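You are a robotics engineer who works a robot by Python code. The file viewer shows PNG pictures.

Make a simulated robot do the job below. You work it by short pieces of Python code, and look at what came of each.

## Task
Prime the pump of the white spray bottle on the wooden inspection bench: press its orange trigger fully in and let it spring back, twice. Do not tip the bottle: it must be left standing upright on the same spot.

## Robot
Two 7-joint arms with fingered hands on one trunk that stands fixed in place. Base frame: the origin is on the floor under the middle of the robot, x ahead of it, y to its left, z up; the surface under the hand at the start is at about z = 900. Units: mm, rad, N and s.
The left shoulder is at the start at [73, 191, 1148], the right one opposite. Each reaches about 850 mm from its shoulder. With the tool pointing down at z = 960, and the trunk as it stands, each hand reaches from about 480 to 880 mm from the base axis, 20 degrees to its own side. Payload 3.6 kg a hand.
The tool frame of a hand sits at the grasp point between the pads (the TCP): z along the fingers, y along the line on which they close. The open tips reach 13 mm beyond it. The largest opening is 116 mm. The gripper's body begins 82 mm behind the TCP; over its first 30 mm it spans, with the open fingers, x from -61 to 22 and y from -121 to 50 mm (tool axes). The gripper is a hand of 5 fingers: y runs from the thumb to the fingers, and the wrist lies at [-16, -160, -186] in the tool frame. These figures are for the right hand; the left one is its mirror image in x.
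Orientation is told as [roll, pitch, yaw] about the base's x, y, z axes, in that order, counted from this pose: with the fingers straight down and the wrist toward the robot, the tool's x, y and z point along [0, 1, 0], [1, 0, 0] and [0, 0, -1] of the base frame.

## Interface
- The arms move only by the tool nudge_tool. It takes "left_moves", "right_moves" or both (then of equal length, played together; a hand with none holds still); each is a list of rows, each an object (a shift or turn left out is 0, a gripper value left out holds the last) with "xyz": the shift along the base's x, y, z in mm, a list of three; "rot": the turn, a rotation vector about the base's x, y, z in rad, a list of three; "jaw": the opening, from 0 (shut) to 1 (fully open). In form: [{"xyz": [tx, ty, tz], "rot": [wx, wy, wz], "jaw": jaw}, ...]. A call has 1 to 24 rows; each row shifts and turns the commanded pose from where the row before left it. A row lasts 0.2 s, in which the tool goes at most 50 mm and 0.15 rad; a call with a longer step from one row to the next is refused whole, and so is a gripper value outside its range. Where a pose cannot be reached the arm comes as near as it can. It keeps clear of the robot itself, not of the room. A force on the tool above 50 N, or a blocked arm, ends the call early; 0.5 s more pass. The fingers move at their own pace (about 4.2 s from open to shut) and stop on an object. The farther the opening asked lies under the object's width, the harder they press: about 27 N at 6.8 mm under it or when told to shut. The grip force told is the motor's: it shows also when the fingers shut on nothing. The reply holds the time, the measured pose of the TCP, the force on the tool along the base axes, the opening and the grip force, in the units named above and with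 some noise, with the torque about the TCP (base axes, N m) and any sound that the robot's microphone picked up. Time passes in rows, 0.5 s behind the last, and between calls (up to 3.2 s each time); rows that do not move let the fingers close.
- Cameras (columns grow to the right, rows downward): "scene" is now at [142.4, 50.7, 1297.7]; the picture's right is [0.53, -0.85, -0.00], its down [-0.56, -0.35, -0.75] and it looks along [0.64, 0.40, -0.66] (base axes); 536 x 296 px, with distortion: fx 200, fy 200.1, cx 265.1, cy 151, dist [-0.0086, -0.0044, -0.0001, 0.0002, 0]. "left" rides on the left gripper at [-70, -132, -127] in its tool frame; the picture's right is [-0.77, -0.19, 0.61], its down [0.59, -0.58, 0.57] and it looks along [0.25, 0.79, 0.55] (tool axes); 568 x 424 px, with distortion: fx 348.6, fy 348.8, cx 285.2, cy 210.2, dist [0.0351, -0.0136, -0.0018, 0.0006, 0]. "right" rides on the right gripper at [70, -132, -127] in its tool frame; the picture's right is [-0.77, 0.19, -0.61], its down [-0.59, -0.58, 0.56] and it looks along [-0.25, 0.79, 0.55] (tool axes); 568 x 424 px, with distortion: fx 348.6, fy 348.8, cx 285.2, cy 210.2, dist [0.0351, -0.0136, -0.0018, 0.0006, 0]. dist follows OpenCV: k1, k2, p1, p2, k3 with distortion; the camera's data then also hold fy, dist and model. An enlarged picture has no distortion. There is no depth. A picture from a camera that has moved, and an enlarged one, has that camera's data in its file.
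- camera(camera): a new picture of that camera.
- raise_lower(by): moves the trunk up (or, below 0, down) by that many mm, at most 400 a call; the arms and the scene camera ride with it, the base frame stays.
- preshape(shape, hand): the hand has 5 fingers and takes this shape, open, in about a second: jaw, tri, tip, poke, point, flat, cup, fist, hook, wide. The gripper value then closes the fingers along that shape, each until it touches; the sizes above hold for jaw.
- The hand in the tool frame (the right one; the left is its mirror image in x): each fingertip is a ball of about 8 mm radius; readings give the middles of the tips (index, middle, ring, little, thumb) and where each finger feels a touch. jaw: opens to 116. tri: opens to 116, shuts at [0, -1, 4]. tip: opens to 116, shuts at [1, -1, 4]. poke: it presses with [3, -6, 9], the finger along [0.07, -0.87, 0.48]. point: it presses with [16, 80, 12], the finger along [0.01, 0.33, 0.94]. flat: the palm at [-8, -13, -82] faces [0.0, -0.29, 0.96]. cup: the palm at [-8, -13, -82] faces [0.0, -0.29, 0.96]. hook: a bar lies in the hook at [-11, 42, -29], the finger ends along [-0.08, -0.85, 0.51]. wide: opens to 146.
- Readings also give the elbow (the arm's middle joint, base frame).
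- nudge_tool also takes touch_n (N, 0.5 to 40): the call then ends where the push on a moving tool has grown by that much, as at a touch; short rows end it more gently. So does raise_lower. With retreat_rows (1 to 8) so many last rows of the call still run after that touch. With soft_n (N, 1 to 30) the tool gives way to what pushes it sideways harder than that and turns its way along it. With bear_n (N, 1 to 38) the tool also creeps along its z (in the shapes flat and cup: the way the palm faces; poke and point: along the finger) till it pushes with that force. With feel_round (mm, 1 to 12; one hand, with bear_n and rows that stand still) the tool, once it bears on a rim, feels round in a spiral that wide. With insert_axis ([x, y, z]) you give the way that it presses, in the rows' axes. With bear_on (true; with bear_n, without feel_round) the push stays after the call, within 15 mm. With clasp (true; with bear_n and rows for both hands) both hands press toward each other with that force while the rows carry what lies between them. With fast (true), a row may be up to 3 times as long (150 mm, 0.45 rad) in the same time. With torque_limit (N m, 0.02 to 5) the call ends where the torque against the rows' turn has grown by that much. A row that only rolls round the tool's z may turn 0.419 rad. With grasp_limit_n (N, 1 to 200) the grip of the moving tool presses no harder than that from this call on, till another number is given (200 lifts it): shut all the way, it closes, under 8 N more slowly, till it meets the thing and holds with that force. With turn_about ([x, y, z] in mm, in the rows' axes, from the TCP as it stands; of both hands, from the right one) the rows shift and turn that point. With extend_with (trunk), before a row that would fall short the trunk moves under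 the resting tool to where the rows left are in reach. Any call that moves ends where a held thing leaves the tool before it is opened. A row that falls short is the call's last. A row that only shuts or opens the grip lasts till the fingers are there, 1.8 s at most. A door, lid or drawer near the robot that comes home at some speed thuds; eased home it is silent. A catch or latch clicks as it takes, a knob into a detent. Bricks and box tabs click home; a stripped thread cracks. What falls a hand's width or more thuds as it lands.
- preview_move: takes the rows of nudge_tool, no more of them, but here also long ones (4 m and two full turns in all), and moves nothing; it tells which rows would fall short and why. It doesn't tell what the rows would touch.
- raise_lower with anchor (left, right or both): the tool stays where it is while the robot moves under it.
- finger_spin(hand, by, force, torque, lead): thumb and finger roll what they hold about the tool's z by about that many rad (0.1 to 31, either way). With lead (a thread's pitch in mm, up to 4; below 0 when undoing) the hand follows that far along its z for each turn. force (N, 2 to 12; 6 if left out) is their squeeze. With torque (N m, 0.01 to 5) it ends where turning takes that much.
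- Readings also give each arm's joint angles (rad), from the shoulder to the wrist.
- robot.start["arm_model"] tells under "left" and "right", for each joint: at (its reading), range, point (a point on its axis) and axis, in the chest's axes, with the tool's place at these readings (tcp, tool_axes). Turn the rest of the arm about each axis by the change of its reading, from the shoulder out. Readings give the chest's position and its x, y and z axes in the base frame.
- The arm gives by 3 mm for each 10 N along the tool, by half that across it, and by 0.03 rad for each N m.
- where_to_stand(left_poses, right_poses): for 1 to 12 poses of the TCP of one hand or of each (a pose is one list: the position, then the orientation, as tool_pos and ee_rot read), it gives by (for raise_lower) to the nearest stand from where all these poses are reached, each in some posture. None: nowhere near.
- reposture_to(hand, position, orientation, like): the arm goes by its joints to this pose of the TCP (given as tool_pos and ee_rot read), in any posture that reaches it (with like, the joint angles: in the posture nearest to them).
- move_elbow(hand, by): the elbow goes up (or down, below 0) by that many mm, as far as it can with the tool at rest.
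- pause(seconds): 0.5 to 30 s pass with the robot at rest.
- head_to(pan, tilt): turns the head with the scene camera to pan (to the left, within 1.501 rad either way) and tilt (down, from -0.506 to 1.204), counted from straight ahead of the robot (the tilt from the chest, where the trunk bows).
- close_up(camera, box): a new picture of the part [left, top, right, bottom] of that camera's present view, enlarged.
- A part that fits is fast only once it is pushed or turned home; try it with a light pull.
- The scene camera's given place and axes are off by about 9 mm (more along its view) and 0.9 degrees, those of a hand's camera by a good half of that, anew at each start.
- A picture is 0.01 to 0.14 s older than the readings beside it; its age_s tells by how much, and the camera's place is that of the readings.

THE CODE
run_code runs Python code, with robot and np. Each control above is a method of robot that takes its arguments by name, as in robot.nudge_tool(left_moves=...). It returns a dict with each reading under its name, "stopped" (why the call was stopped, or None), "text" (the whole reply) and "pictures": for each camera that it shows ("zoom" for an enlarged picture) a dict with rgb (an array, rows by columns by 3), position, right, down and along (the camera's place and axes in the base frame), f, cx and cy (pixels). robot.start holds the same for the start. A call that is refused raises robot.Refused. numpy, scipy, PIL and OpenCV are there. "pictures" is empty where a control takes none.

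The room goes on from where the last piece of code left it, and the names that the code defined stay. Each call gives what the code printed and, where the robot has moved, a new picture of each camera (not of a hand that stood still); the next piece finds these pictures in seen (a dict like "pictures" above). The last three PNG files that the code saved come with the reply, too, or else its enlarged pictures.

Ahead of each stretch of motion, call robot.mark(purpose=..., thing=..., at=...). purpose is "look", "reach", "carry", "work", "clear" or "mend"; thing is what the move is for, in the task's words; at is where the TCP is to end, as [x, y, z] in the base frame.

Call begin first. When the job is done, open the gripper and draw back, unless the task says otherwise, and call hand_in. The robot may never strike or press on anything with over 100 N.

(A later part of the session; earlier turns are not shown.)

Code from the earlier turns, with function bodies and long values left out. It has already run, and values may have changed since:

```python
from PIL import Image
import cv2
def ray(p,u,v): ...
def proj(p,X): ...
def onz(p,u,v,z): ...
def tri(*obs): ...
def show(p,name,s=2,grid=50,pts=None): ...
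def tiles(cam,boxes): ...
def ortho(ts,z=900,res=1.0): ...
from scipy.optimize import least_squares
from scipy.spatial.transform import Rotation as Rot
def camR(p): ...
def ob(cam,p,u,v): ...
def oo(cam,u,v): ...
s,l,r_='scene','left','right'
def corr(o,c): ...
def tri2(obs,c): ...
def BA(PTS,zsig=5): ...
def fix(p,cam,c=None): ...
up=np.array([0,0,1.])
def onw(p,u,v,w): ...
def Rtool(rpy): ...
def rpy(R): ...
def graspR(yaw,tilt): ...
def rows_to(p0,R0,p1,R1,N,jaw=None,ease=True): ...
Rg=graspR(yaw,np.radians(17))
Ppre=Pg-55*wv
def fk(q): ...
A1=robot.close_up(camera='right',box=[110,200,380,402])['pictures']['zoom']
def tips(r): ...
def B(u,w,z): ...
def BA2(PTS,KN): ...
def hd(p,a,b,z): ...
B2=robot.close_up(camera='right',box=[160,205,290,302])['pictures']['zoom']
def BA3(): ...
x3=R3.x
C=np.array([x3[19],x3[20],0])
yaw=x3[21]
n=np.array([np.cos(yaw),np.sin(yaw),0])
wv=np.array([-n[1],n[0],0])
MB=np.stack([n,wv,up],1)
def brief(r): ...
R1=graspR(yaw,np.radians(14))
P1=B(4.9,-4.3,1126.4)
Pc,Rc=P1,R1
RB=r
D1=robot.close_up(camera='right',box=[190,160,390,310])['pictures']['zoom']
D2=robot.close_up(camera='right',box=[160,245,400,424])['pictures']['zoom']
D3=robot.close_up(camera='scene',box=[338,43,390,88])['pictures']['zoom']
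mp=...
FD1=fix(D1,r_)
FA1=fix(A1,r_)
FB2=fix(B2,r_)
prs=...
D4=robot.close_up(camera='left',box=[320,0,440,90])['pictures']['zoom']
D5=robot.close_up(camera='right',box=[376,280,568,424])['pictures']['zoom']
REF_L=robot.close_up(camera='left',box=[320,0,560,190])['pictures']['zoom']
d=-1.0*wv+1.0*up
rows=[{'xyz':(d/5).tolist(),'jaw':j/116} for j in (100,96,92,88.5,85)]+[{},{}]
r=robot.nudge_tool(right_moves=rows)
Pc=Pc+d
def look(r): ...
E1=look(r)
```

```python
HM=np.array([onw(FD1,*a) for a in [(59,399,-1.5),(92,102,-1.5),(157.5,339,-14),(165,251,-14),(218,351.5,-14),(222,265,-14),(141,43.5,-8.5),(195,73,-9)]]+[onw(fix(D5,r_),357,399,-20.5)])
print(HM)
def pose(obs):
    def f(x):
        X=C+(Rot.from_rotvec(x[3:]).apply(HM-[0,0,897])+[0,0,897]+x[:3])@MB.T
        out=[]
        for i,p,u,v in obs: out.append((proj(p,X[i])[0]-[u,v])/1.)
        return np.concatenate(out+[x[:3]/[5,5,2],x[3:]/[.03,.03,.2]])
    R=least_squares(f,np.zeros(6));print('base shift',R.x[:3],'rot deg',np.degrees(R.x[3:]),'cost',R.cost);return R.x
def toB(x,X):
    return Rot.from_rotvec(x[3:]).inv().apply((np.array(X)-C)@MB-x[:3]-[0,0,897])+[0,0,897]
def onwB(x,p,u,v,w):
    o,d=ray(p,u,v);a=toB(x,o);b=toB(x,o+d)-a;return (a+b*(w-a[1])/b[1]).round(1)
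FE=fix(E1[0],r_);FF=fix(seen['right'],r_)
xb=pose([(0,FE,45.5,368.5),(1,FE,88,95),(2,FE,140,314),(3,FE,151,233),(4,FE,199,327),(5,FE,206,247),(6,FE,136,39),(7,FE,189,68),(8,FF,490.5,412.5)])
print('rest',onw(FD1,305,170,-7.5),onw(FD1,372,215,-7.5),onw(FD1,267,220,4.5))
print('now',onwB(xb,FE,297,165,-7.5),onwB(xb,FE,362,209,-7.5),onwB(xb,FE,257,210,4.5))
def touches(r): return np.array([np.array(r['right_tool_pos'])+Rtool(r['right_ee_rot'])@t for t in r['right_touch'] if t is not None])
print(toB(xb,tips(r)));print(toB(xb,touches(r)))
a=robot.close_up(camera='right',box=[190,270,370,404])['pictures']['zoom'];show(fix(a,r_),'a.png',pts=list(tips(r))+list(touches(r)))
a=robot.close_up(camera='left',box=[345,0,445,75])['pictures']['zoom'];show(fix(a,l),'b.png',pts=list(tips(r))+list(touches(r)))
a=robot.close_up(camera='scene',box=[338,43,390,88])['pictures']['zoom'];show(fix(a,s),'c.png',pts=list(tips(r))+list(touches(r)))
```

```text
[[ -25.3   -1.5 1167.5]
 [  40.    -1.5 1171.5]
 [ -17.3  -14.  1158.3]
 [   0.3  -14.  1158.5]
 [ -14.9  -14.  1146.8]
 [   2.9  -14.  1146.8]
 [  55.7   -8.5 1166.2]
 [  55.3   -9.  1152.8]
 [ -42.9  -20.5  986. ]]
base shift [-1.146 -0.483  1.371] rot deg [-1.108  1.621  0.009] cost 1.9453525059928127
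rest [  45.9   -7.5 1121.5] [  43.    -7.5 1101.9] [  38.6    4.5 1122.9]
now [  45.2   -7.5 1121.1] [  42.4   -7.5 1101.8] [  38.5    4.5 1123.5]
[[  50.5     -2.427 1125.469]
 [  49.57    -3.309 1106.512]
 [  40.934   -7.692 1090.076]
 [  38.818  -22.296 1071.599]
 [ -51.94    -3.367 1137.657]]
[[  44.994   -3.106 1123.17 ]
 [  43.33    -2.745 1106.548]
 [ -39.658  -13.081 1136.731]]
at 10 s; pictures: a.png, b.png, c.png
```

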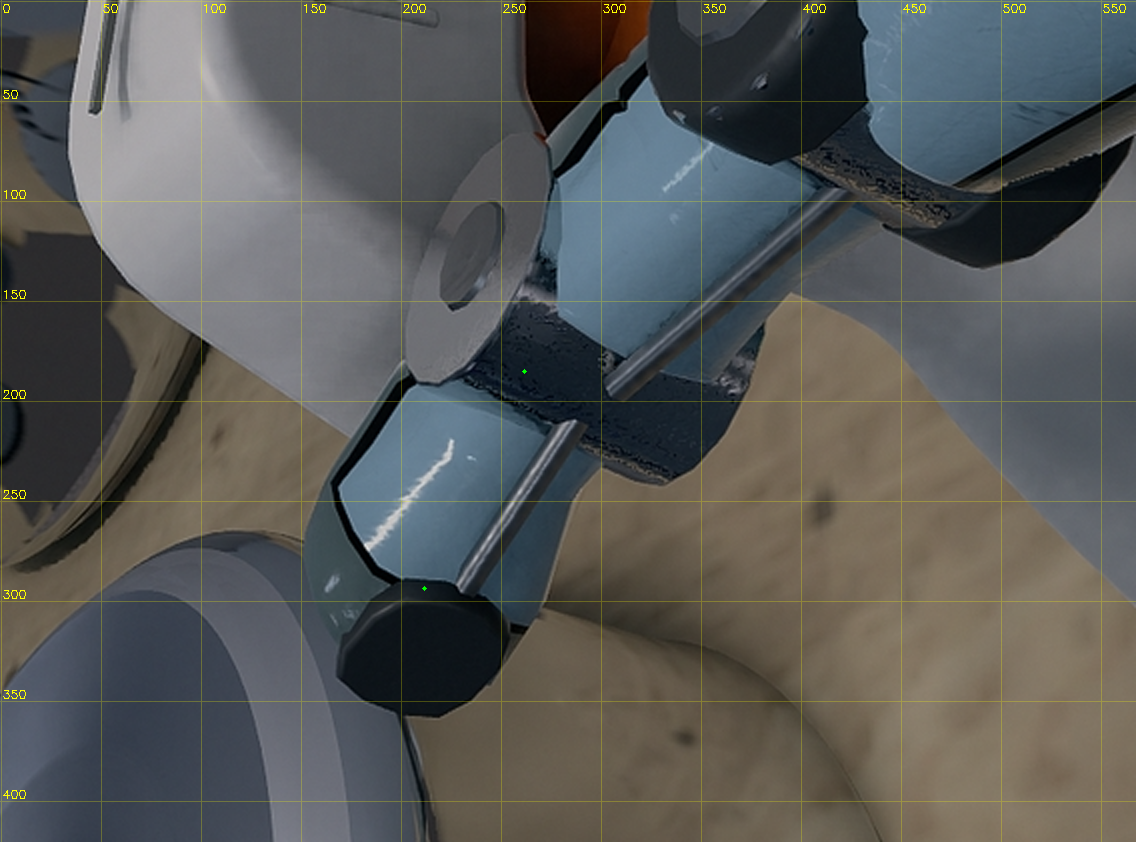

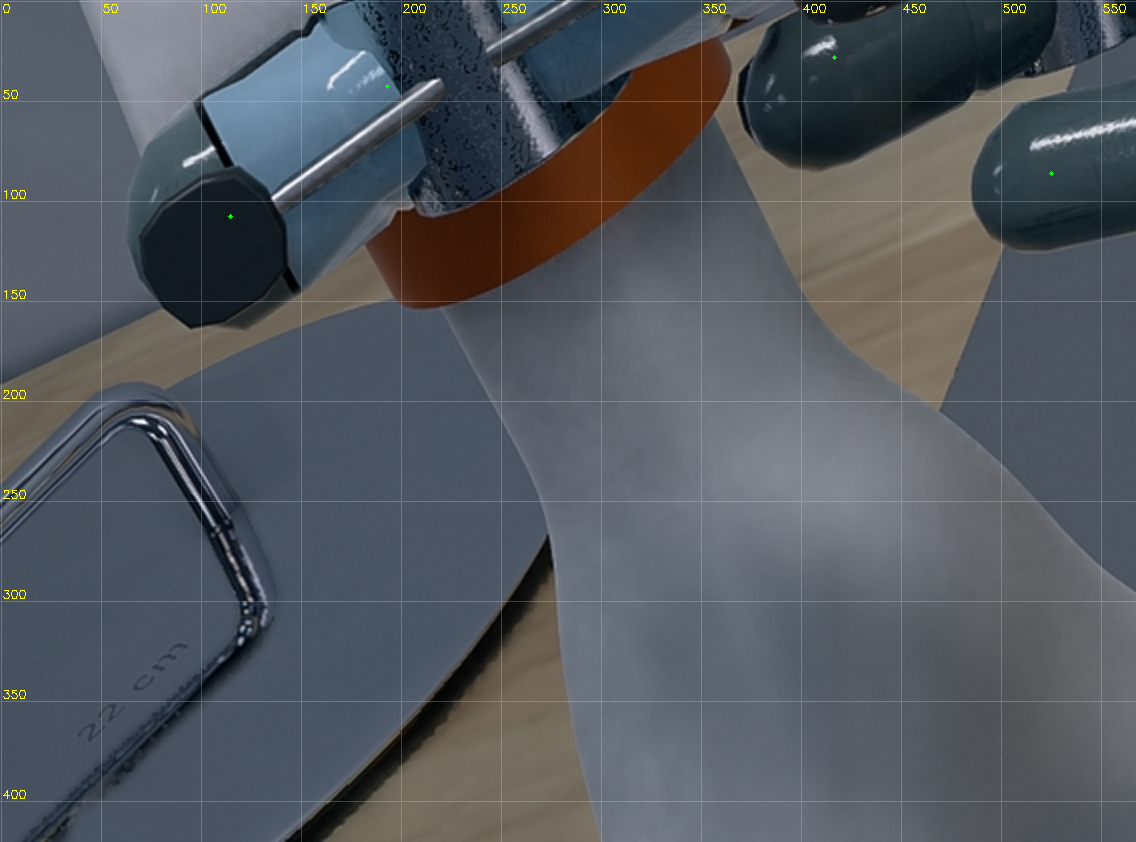

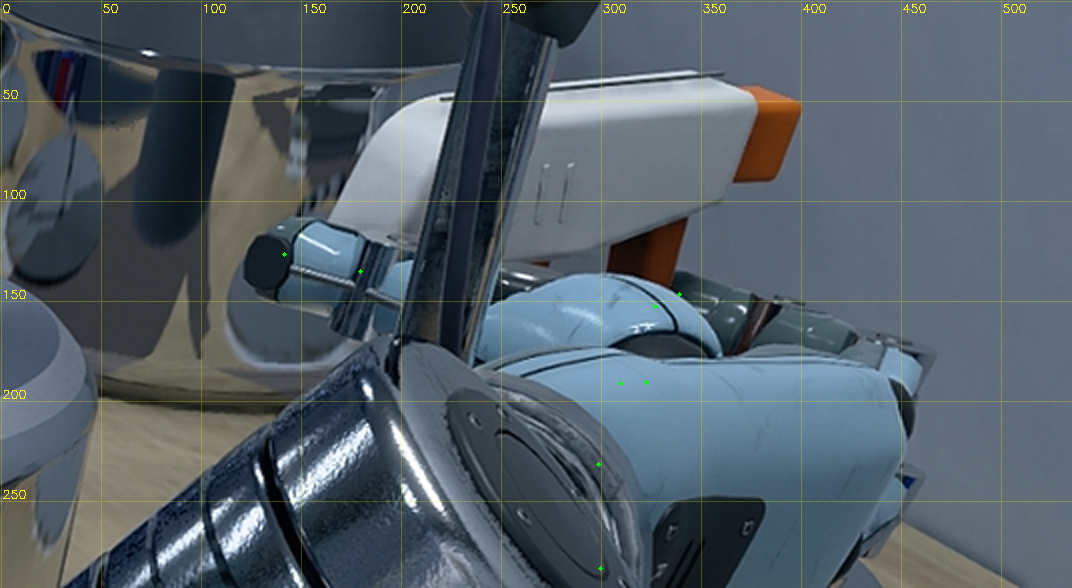

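```python
def undo(x,P,R,k=1.0):
    x=x*k;x[2]*=0.5
    P2=C+toB(x,P)@MB.T;R2=MB@Rot.from_rotvec(x[3:]).inv().as_matrix()@MB.T@R
    return P2,R2
def follow(P,R,dw,half):
    # keep thumb fixed while the opening shrinks by dw, pitch so the fingers run level
    th=P-R[:,1]*half
    R2=Rot.from_rotvec(wv*dw*0.2/85).as_matrix()@R
    return th+R2[:,1]*(half-dw/2),R2
P2_,R2_=undo(xb,Pc,Rc,0.9);P2_,R2_=follow(P2_,R2_,5,42)
print((P2_-Pc)@MB,np.degrees(Rot.from_matrix(R2_@Rc.T).as_rotvec()@MB))
rows=rows_to(Pc,Rc,P2_,R2_,4,ease=False)
rows[1]['jaw']=81.5/116;rows[3]['jaw']=78/116
robot.mark(purpose='work',thing='orange trigger of the white spray bottle',at=P2_.tolist())
r=robot.nudge_tool(right_moves=rows+[{},{}]);Pc,Rc=P2_,R2_;brief(r);print([ln for ln in r['text'].split('\n') if not ln.startswith(('left','right','chest','trunk','head'))])
E2=look(r)
```

```text
[-7.362 -3.573 -0.57 ] [ 0.997 -0.784 -0.014]
{'stopped': None, 't': 12.5, 'right_tool_pos': [752.4, 117.3, 1127.3], 'right_ee_rot': [1.588, 0.238, -0.778], 'right_wrist_force': [0.0, 0.0, 0.3], 'right_mean force': [0.03, 0.06, 0.0], 'right_ft_torque': [0.08, 0.11, -0.01], 'right_grip_width': 80.7, 'right_grip_force': 11.8, 'right_fingertips': [[8.9, 48.1, 4.5], [-9.8, 48.3, 4.6], [-27.2, 42.9, -0.5], [-43.8, 44.1, -16.0], [-1.3, -46.9, 5.1]], 'right_touch': [[8.2, 42.5, 4.8], [-8.7, 42.4, 5.0], None, None, [1.5, -36.3, -3.8]]}
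[[46.4, -2.5, 1124.7], [42.2, -2.1, 1106.5], [32.8, -7.0, 1090.7], [30.1, -22.2, 1074.1], [-48.3, -2.3, 1137.2]]
['t: 12.5', 'heard: click']
at 12 s; pictures: scene, right, a.png, b.png
```

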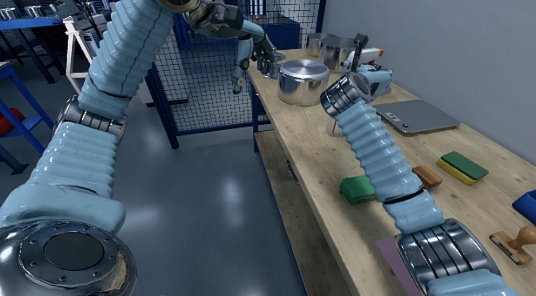

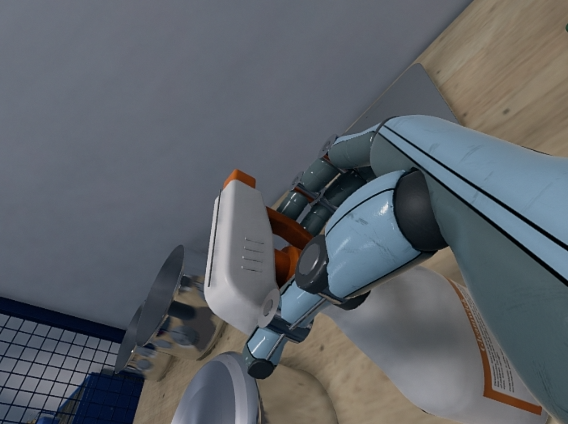

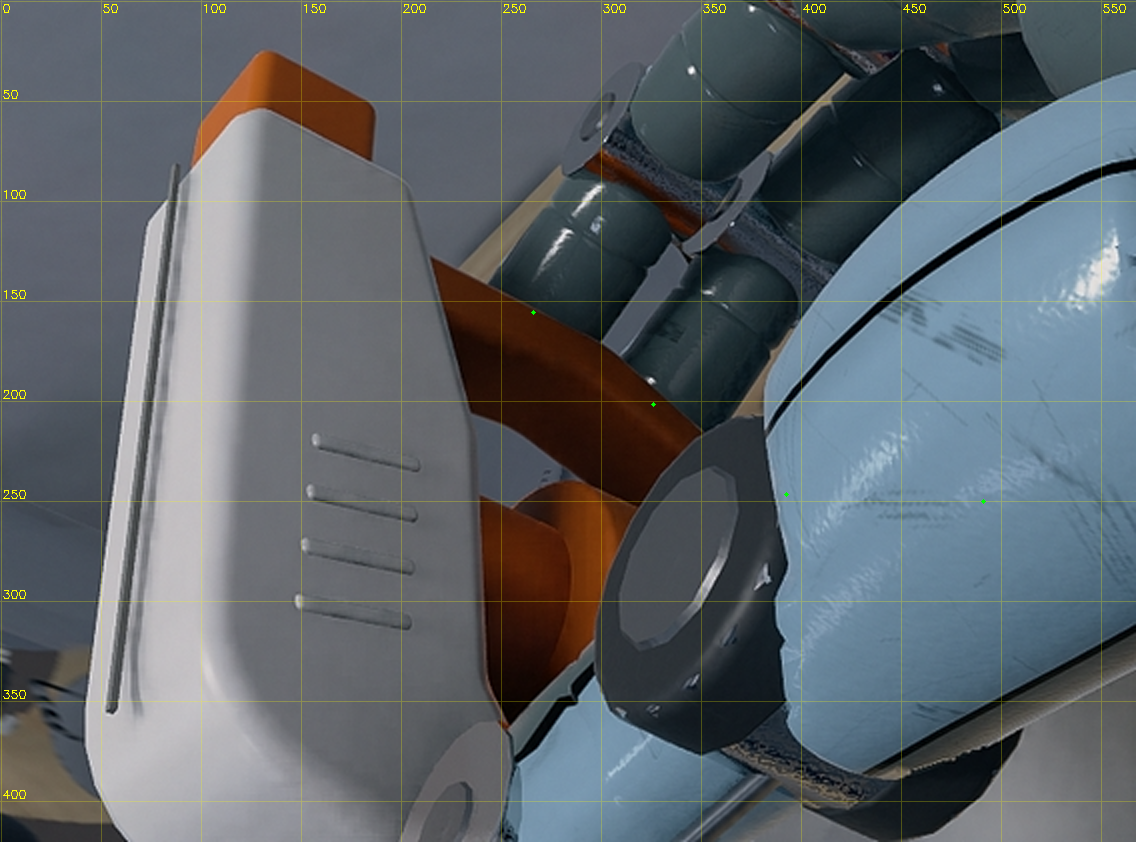

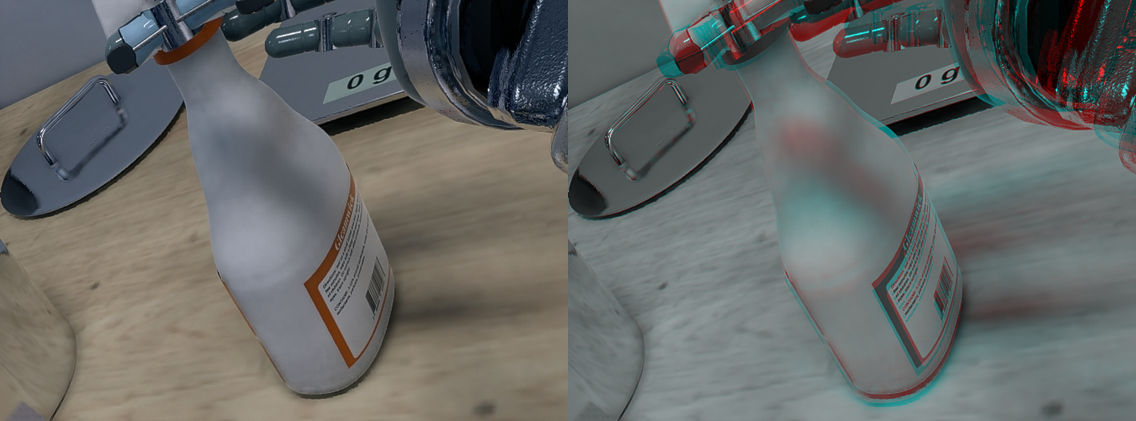

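```python
FE=fix(E2[0],r_);FF=fix(seen['right'],r_)
xb=pose([(0,FE,55,356),(1,FE,87.5,81.5),(2,FE,147.5,300),(3,FE,155.5,219.5),(4,FE,205,311),(5,FE,209.5,232.5),(6,FE,133.5,25),(7,FE,186,53),(8,FF,484,393.5)])
print('now',onwB(xb,FE,306,172,-7.5),onwB(xb,FE,348,213,-7.5),onwB(xb,FE,216,128,-7.5),onwB(xb,FE,255,214,4.5))
print('rest',onw(FD1,305,170,-7.5),onw(FD1,360,204,-7.5),onw(FD1,226,147,-7.5),onw(FD1,267,220,4.5))
print(toB(xb,tips(r)));print(toB(xb,touches(r)))
```

```text
base shift [ 5.698 -1.117 -1.192] rot deg [-0.365 -0.778 -0.875] cost 3.0996099539389537
now [  38.9   -7.5 1117.8] [  32.6   -7.5 1105.7] [  38.4   -7.5 1142.7] [  31.5    4.5 1123.5]
rest [  45.9   -7.5 1121.5] [  44.5   -7.5 1105.4] [  40.    -7.5 1142.9] [  38.6    4.5 1122.9]
[[  43.812   -2.2   1125.29 ]
 [  39.343   -1.754 1107.136]
 [  29.864   -6.655 1091.513]
 [  27.152  -21.819 1074.781]
 [ -50.728   -3.532 1139.067]]
[[  38.21    -2.012 1126.012]
 [  33.897   -1.506 1109.678]
 [ -39.615  -12.243 1138.934]]
at 12 s; pictures: none, as the robot has not moved
```

```python
def extra(r): print([ln for ln in r['text'].split('\n') if not ln.startswith(('left','right','chest','trunk','head'))])
P78,R78=Pc.copy(),Rc.copy()
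P2_,R2_=follow(Pc,Rc,6,38)
rows=rows_to(Pc,Rc,P2_,R2_,2,ease=False)
rows[0]['jaw']=74.5/116;rows[1]['jaw']=71/116
robot.mark(purpose='work',thing='orange trigger of the white spray bottle',at=P2_.tolist())
r=robot.nudge_tool(right_moves=rows+[{},{}]);Pc,Rc=P2_,R2_;brief(r);extra(r)
E3=look(r)
```

```text
{'stopped': None, 't': 14.5, 'right_tool_pos': [750.5, 118.4, 1126.4], 'right_ee_rot': [1.589, 0.246, -0.779], 'right_wrist_force': [0.0, -0.7, -2.0], 'right_mean force': [0.39, -0.34, -0.34], 'right_ft_torque': [0.01, 0.03, 0.01], 'right_grip_width': 77.0, 'right_grip_force': 24.0, 'right_fingertips': [[7.4, 47.2, 4.8], [-10.0, 46.6, 5.3], [-26.0, 42.3, -0.2], [-44.1, 43.4, -16.1], [-0.5, -45.2, 6.0]], 'right_touch': [[7.6, 43.1, 4.9], [-9.4, 40.3, 4.8], None, None, [0.9, -33.6, -3.4]]}
[[43.0, -2.8, 1122.2], [38.2, -2.0, 1105.4], [30.1, -7.3, 1090.9], [26.8, -22.8, 1072.8], [-48.5, -1.9, 1137.0]]
['t: 14.5']
at 15 s; pictures: scene, right, a.png, b.png
```

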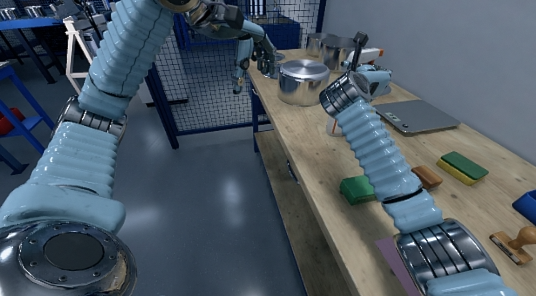

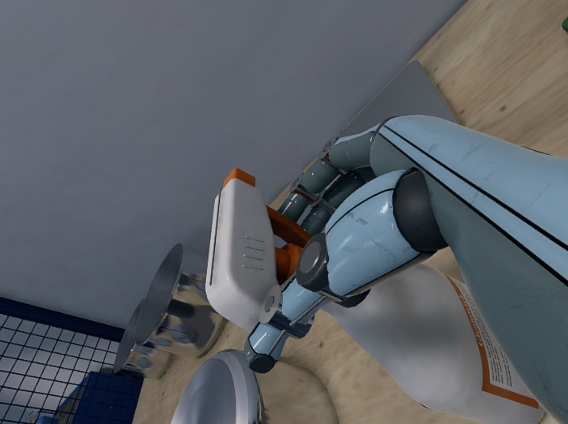

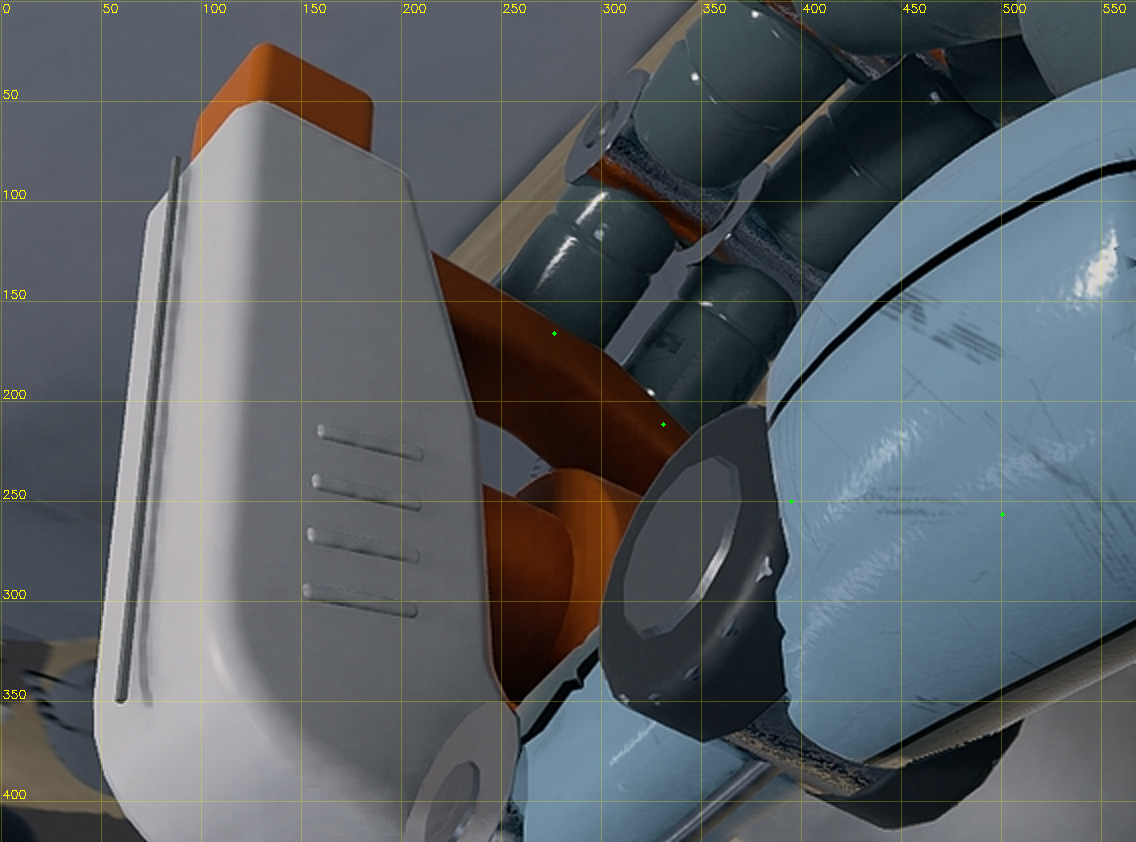

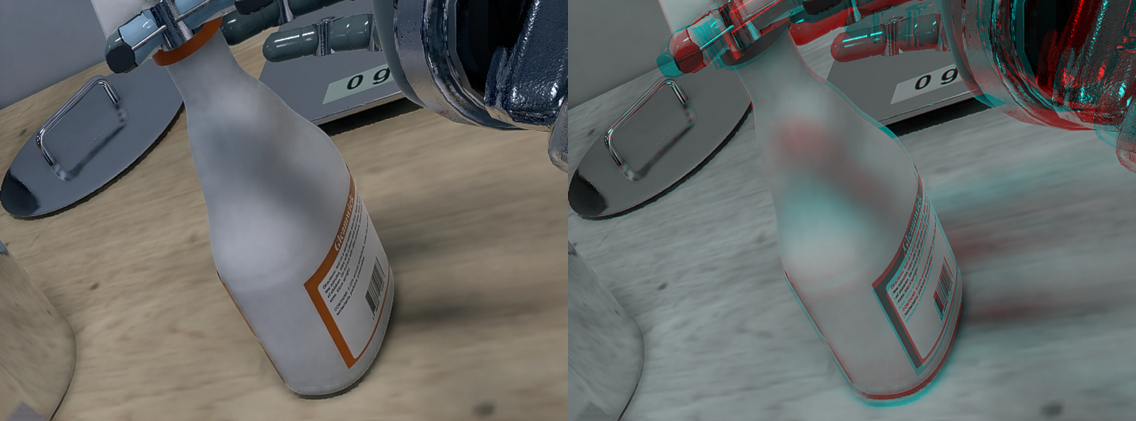

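```python
FE=fix(E3[0],r_);FF=fix(seen['right'],r_)
xb=pose([(0,FE,60,350.5),(1,FE,87.5,78),(2,FE,151,294.5),(3,FE,158,215),(4,FE,208,305.5),(5,FE,211,227.5),(6,FE,132.5,21),(7,FE,185.5,49),(8,FF,482,390)])
print('now',onwB(xb,FE,303,176,-7.5),onwB(xb,FE,342,216,-7.5),onwB(xb,FE,217,126,-7.5))
r=robot.nudge_tool(right_moves=[{'jaw':66/116},{},{}]);brief(r);extra(r)
E4=look(r)
g=lambda p:cv2.cvtColor(np.ascontiguousarray(p['rgb']),cv2.COLOR_RGB2GRAY)
def omask(p):
    a=p['rgb'].astype(float);return np.clip((a[...,0]-a[...,2])/(a[...,0]+a[...,2]+8)*330,0,255).astype(np.uint8)
Image.fromarray(cv2.resize(np.stack([omask(E3[0]),omask(E4[0]),omask(E4[0])],-1),None,fx=2,fy=2)).save('c.png')
```

```text
base shift [ 5.464  0.549 -0.647] rot deg [ 0.021 -0.671 -0.63 ] cost 2.0136682121928553
now [  35.9   -7.5 1118.4] [  29.5   -7.5 1107.3] [  37.9   -7.5 1142.3]
{'stopped': None, 't': 15.3, 'right_tool_pos': [750.5, 118.5, 1126.5], 'right_ee_rot': [1.589, 0.246, -0.779], 'right_wrist_force': [0.5, -0.1, -1.8], 'right_mean force': [0.12, -0.12, -1.94], 'right_ft_torque': [-0.01, 0.02, 0.01], 'right_grip_width': 76.0, 'right_grip_force': 27.0, 'right_fingertips': [[7.4, 47.2, 4.8], [-10.0, 46.6, 5.3], [-26.0, 42.3, -0.2], [-44.1, 43.4, -16.1], [-0.4, -44.3, 4.5]], 'right_touch': [[7.1, 43.3, 4.2], [-9.0, 41.3, 5.2], None, None, [1.0, -33.9, -3.5]]}
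[[42.9, -2.7, 1122.3], [38.1, -1.9, 1105.5], [30.0, -7.2, 1091.0], [26.7, -22.8, 1072.9], [-47.7, -3.4, 1137.0]]
['t: 15.3']
at 15 s; pictures: scene, a.png, b.png, c.png
```

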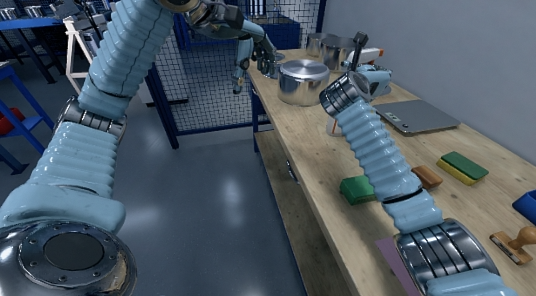

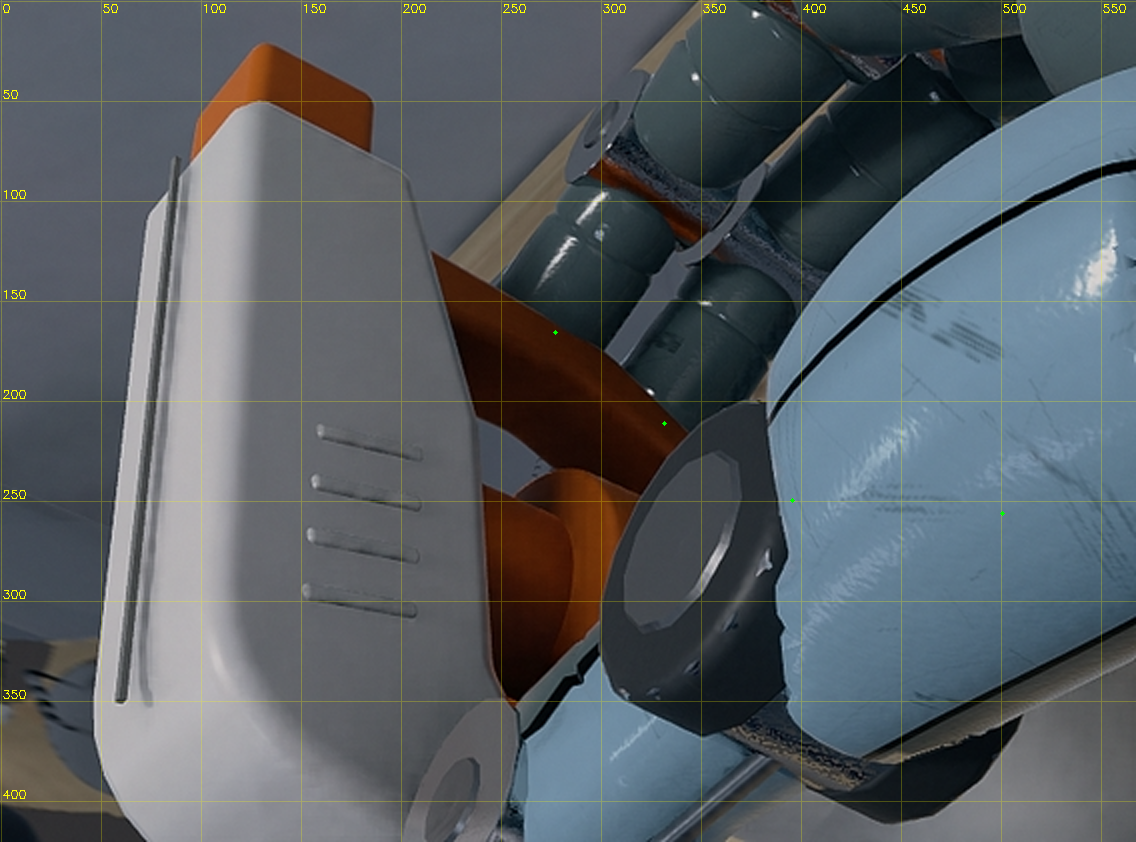

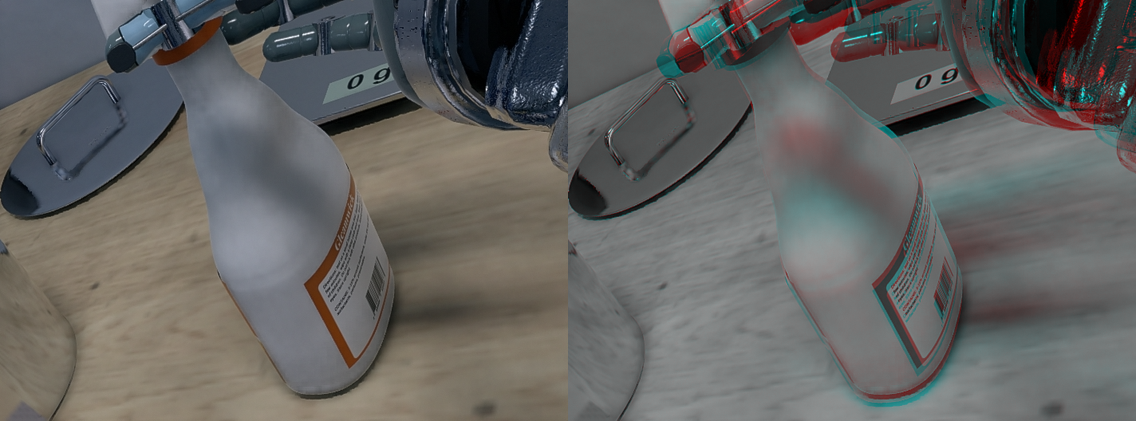

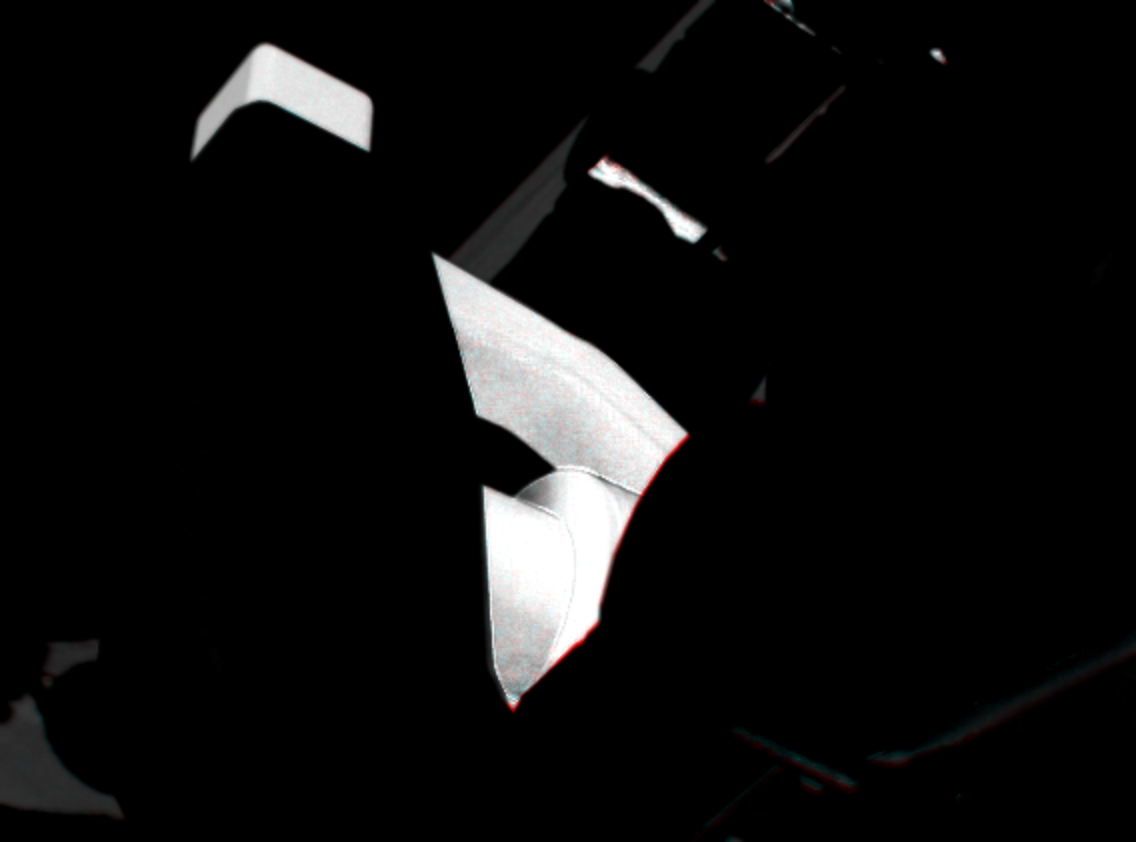

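```python
Pin,Rin=Pc.copy(),Rc.copy()
Pout,Rout=follow(Pc,Rc,-13,35)
print((Pout-Pin)@MB)
rows=rows_to(Pin,Rin,Pout,Rout,4,ease=False)
for q,j in zip(rows,(78.5,82,85.5,89)): q['jaw']=j/116
rows=[{'jaw':75/116}]+rows+[{'jaw':96/116},{},{}]
robot.mark(purpose='work',thing='orange trigger of the white spray bottle',at=Pout.tolist())
r=robot.nudge_tool(right_moves=rows);Pc,Rc=Pout,Rout;brief(r);extra(r)
E5=look(r)
```

```text
[ 6.595  0.025 -0.339]
{'stopped': None, 't': 17.9, 'right_tool_pos': [754.8, 112.2, 1127.0], 'right_ee_rot': [1.584, 0.217, -0.777], 'right_wrist_force': [-0.3, 0.5, 1.3], 'right_mean force': [-0.07, -0.15, 0.13], 'right_ft_torque': [-0.02, 0.01, 0.0], 'right_grip_width': 95.6, 'right_grip_force': 0.0, 'right_fingertips': [[7.7, 53.7, 4.8], [-8.7, 56.1, 3.5], [-26.7, 55.9, -0.7], [-43.9, 59.0, -17.8], [0.0, -56.8, 3.8]]}
[[56.9, -4.0, 1123.0], [55.7, -5.1, 1106.5], [51.7, -9.1, 1088.9], [51.1, -25.9, 1071.2], [-52.6, -5.7, 1139.3]]
['t: 17.9']
at 18 s; pictures: scene, right, a.png, b.png
```

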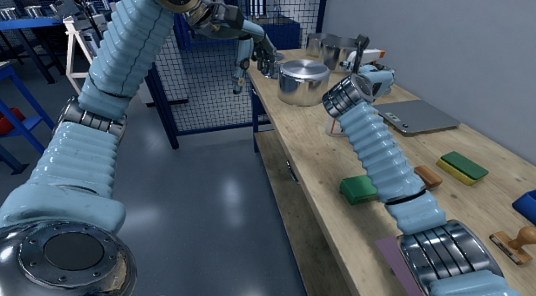

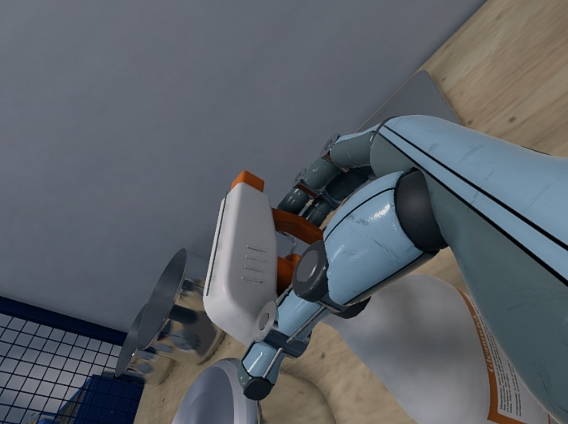

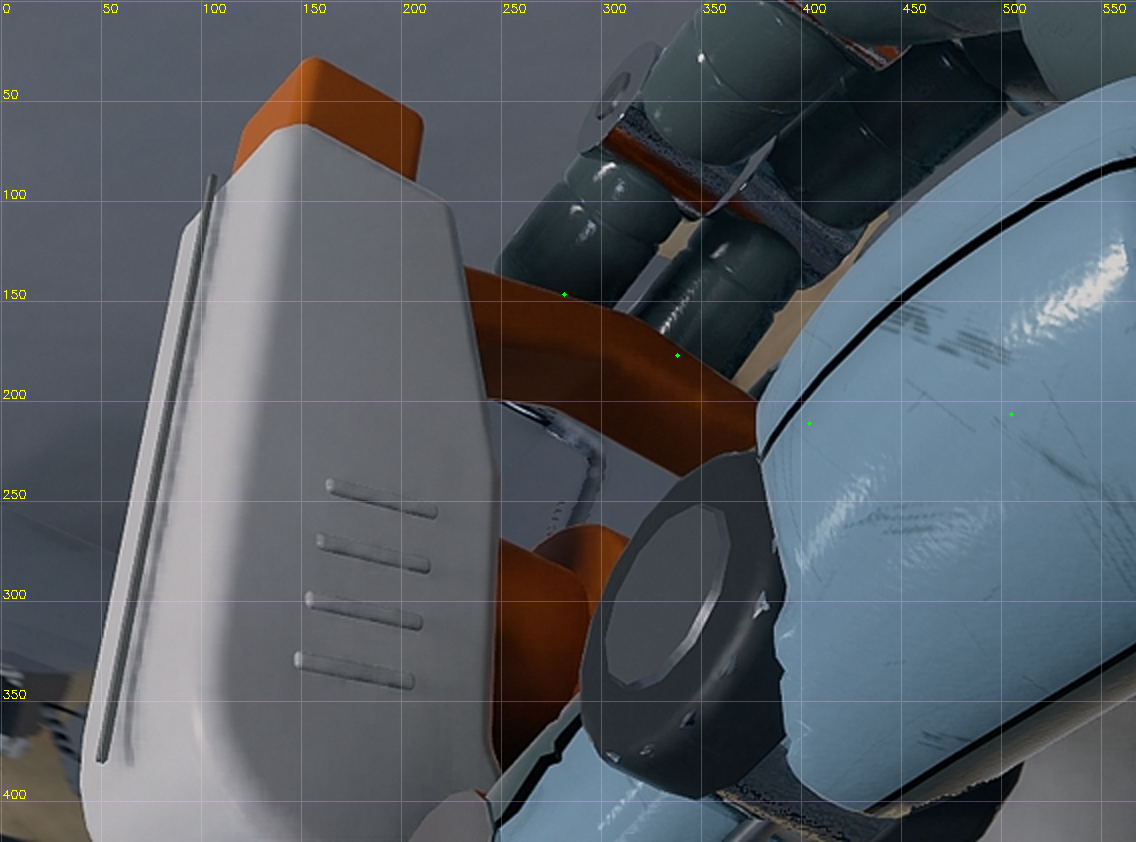

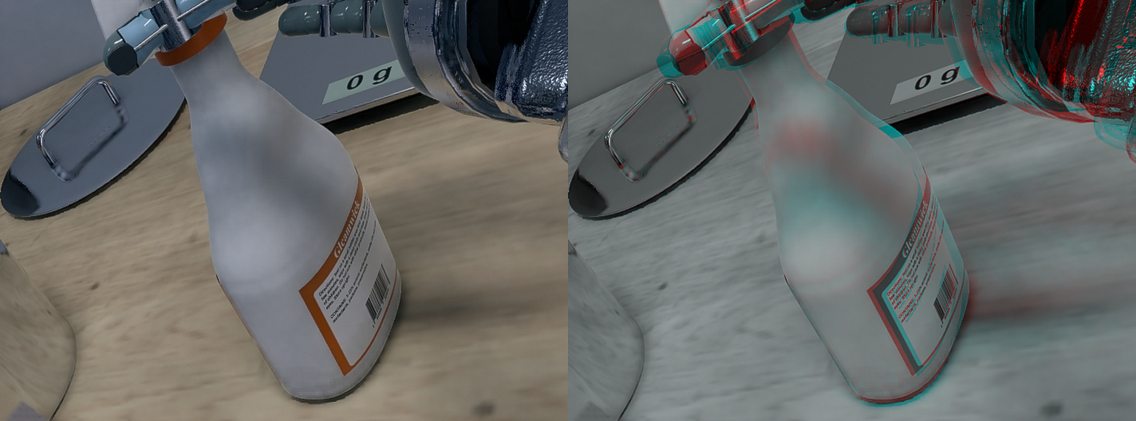

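```python
FE=fix(E5[0],r_)
G=robot.close_up(camera='right',box=[376,280,568,424])['pictures']['zoom'];show(G,'a.png')
FL=fix(E5[1],l);show(FL,'b.png');show(REF_L,'c.png')
xb=pose([(0,FE,51,380),(1,FE,106,87),(2,FE,147,329),(3,FE,162.5,242),(4,FE,206.5,341),(5,FE,218,256),(6,FE,157,28),(7,FE,211,58),(8,fix(seen['right'],r_),488,420)])
print('now',onwB(xb,FE,316,157,-7.5),onwB(xb,FE,375,196,-7.5),onwB(xb,FE,233,133,-7.5))
print(toB(xb,tips(r)))
```

```text
base shift [ 0.951 -2.541 -0.366] rot deg [ 0.05   0.055 -5.289] cost 2.0445512380178603
now [  46.    -7.5 1121.5] [  44.3   -7.5 1103.8] [  39.8   -7.5 1143.7]
[[  55.641    3.909 1123.438]
 [  54.581    2.699 1106.891]
 [  50.929   -1.663 1089.303]
 [  51.901  -18.538 1071.635]
 [ -53.314   -7.848 1139.598]]
at 18 s; pictures: a.png, b.png, c.png
```

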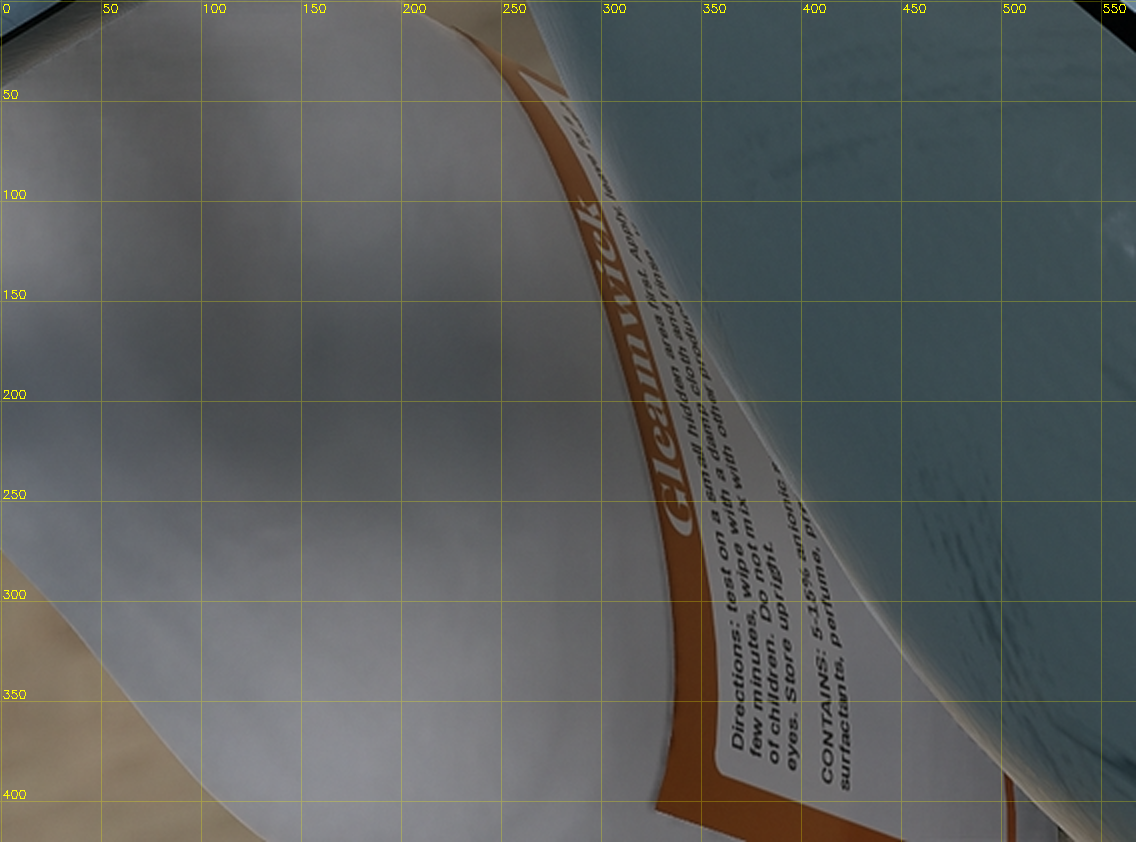

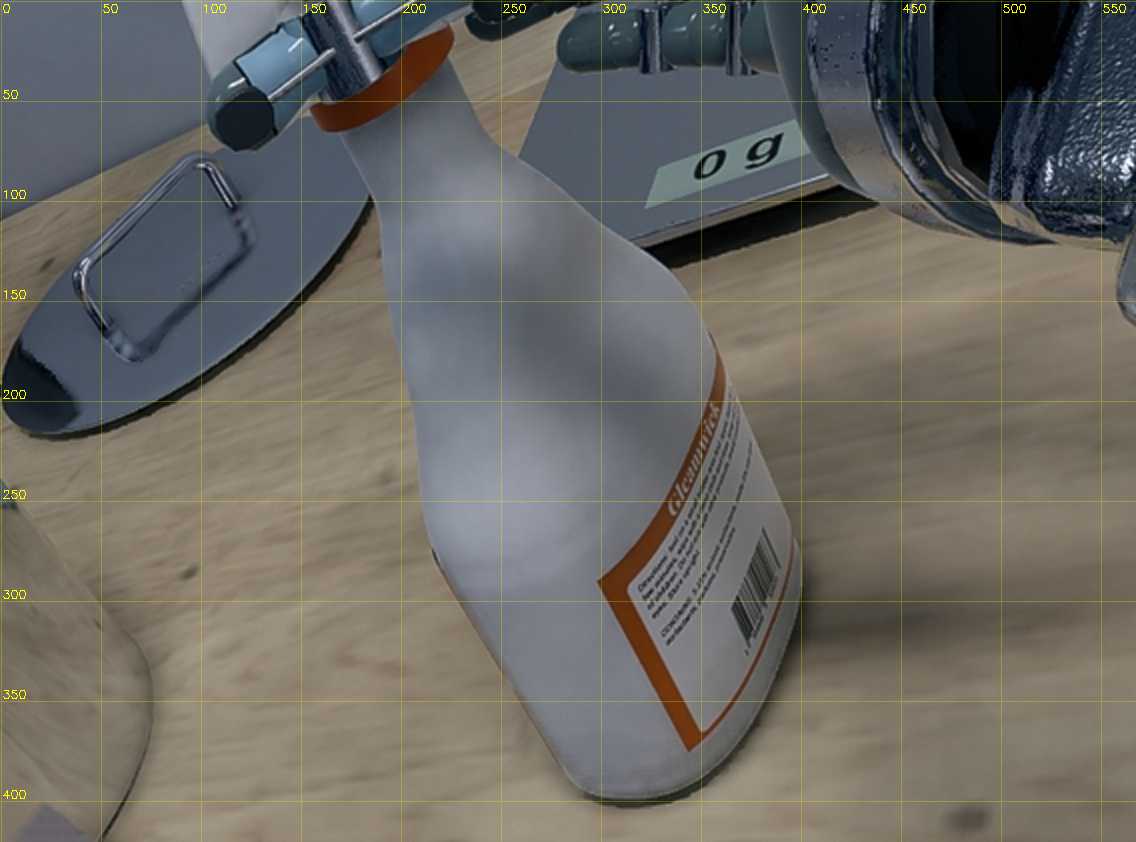

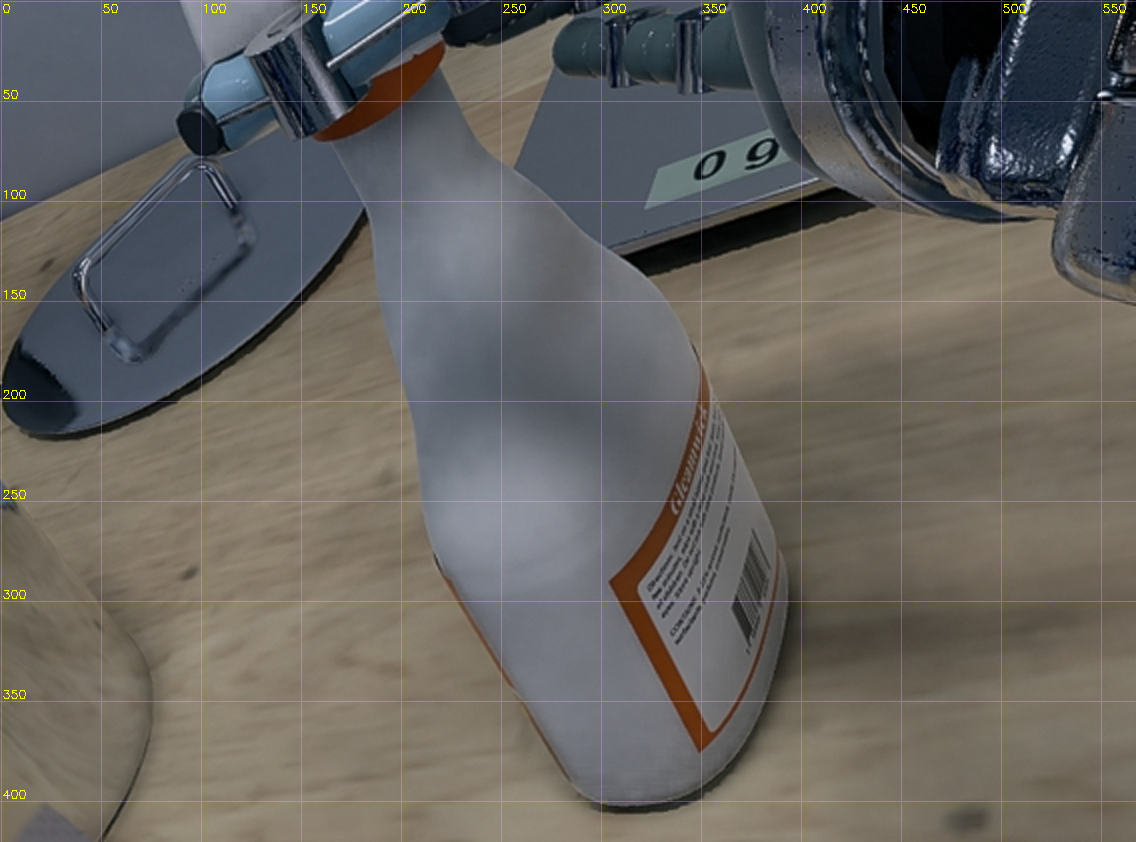

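```python
Rz=Rot.from_rotvec([0,0,np.radians(-6.5)]).as_matrix()
n2,w2=Rz@n,Rz@wv
Pa=Pc-2.2*n2+0.8*w2;Ra=Rz@Rc
def follow2(P,R,dw,half):
    th=P-R[:,1]*half
    R2=Rot.from_rotvec(w2*dw*0.2/85).as_matrix()@R
    return th+R2[:,1]*(half-dw/2),R2
Pin2,Rin2=follow2(Pa,Ra,13,41.5)
ra=rows_to(Pc,Rc,Pa,Ra,3,ease=False);ra[2]['jaw']=92/116
rb=rows_to(Pa,Ra,Pin2,Rin2,4,ease=False)
for q,j in zip(rb,(84,80.5,77,73)): q['jaw']=j/116
rows=ra+[{'jaw':87.5/116}]+rb+[{'jaw':66/116},{},{}]
robot.mark(purpose='work',thing='orange trigger of the white spray bottle',at=Pin2.tolist())
r=robot.nudge_tool(right_moves=rows);Pc,Rc=Pin2,Rin2;brief(r);extra(r)
E6=look(r)
Image.fromarray(cv2.resize(np.stack([omask(E4[0]),omask(E6[0]),omask(E6[0])],-1),None,fx=2,fy=2)).save('c.png')
```

```text
{'stopped': None, 't': 21.5, 'right_tool_pos': [748.9, 120.8, 1128.0], 'right_ee_rot': [1.59, 0.249, -0.891], 'right_wrist_force': [-1.1, -0.2, -0.5], 'right_mean force': [-0.52, -0.53, 0.12], 'right_ft_torque': [0.14, 0.16, 0.0], 'right_grip_width': 76.7, 'right_grip_force': 26.8, 'right_fingertips': [[8.0, 48.4, 5.1], [-10.1, 46.8, 5.4], [-26.4, 41.5, -0.7], [-43.3, 44.5, -16.0], [0.0, -45.3, 4.7]], 'right_touch': [[8.4, 42.4, 5.1], [-9.5, 42.2, 5.5], None, None, [2.0, -33.3, -4.3]]}
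[[41.7, -7.4, 1123.9], [35.8, -6.2, 1106.8], [26.1, -10.9, 1092.2], [23.2, -25.7, 1074.8], [-50.5, 2.2, 1139.3]]
['t: 21.5', 'heard: click']
at 22 s; pictures: scene, right, a.png, b.png, c.png
```

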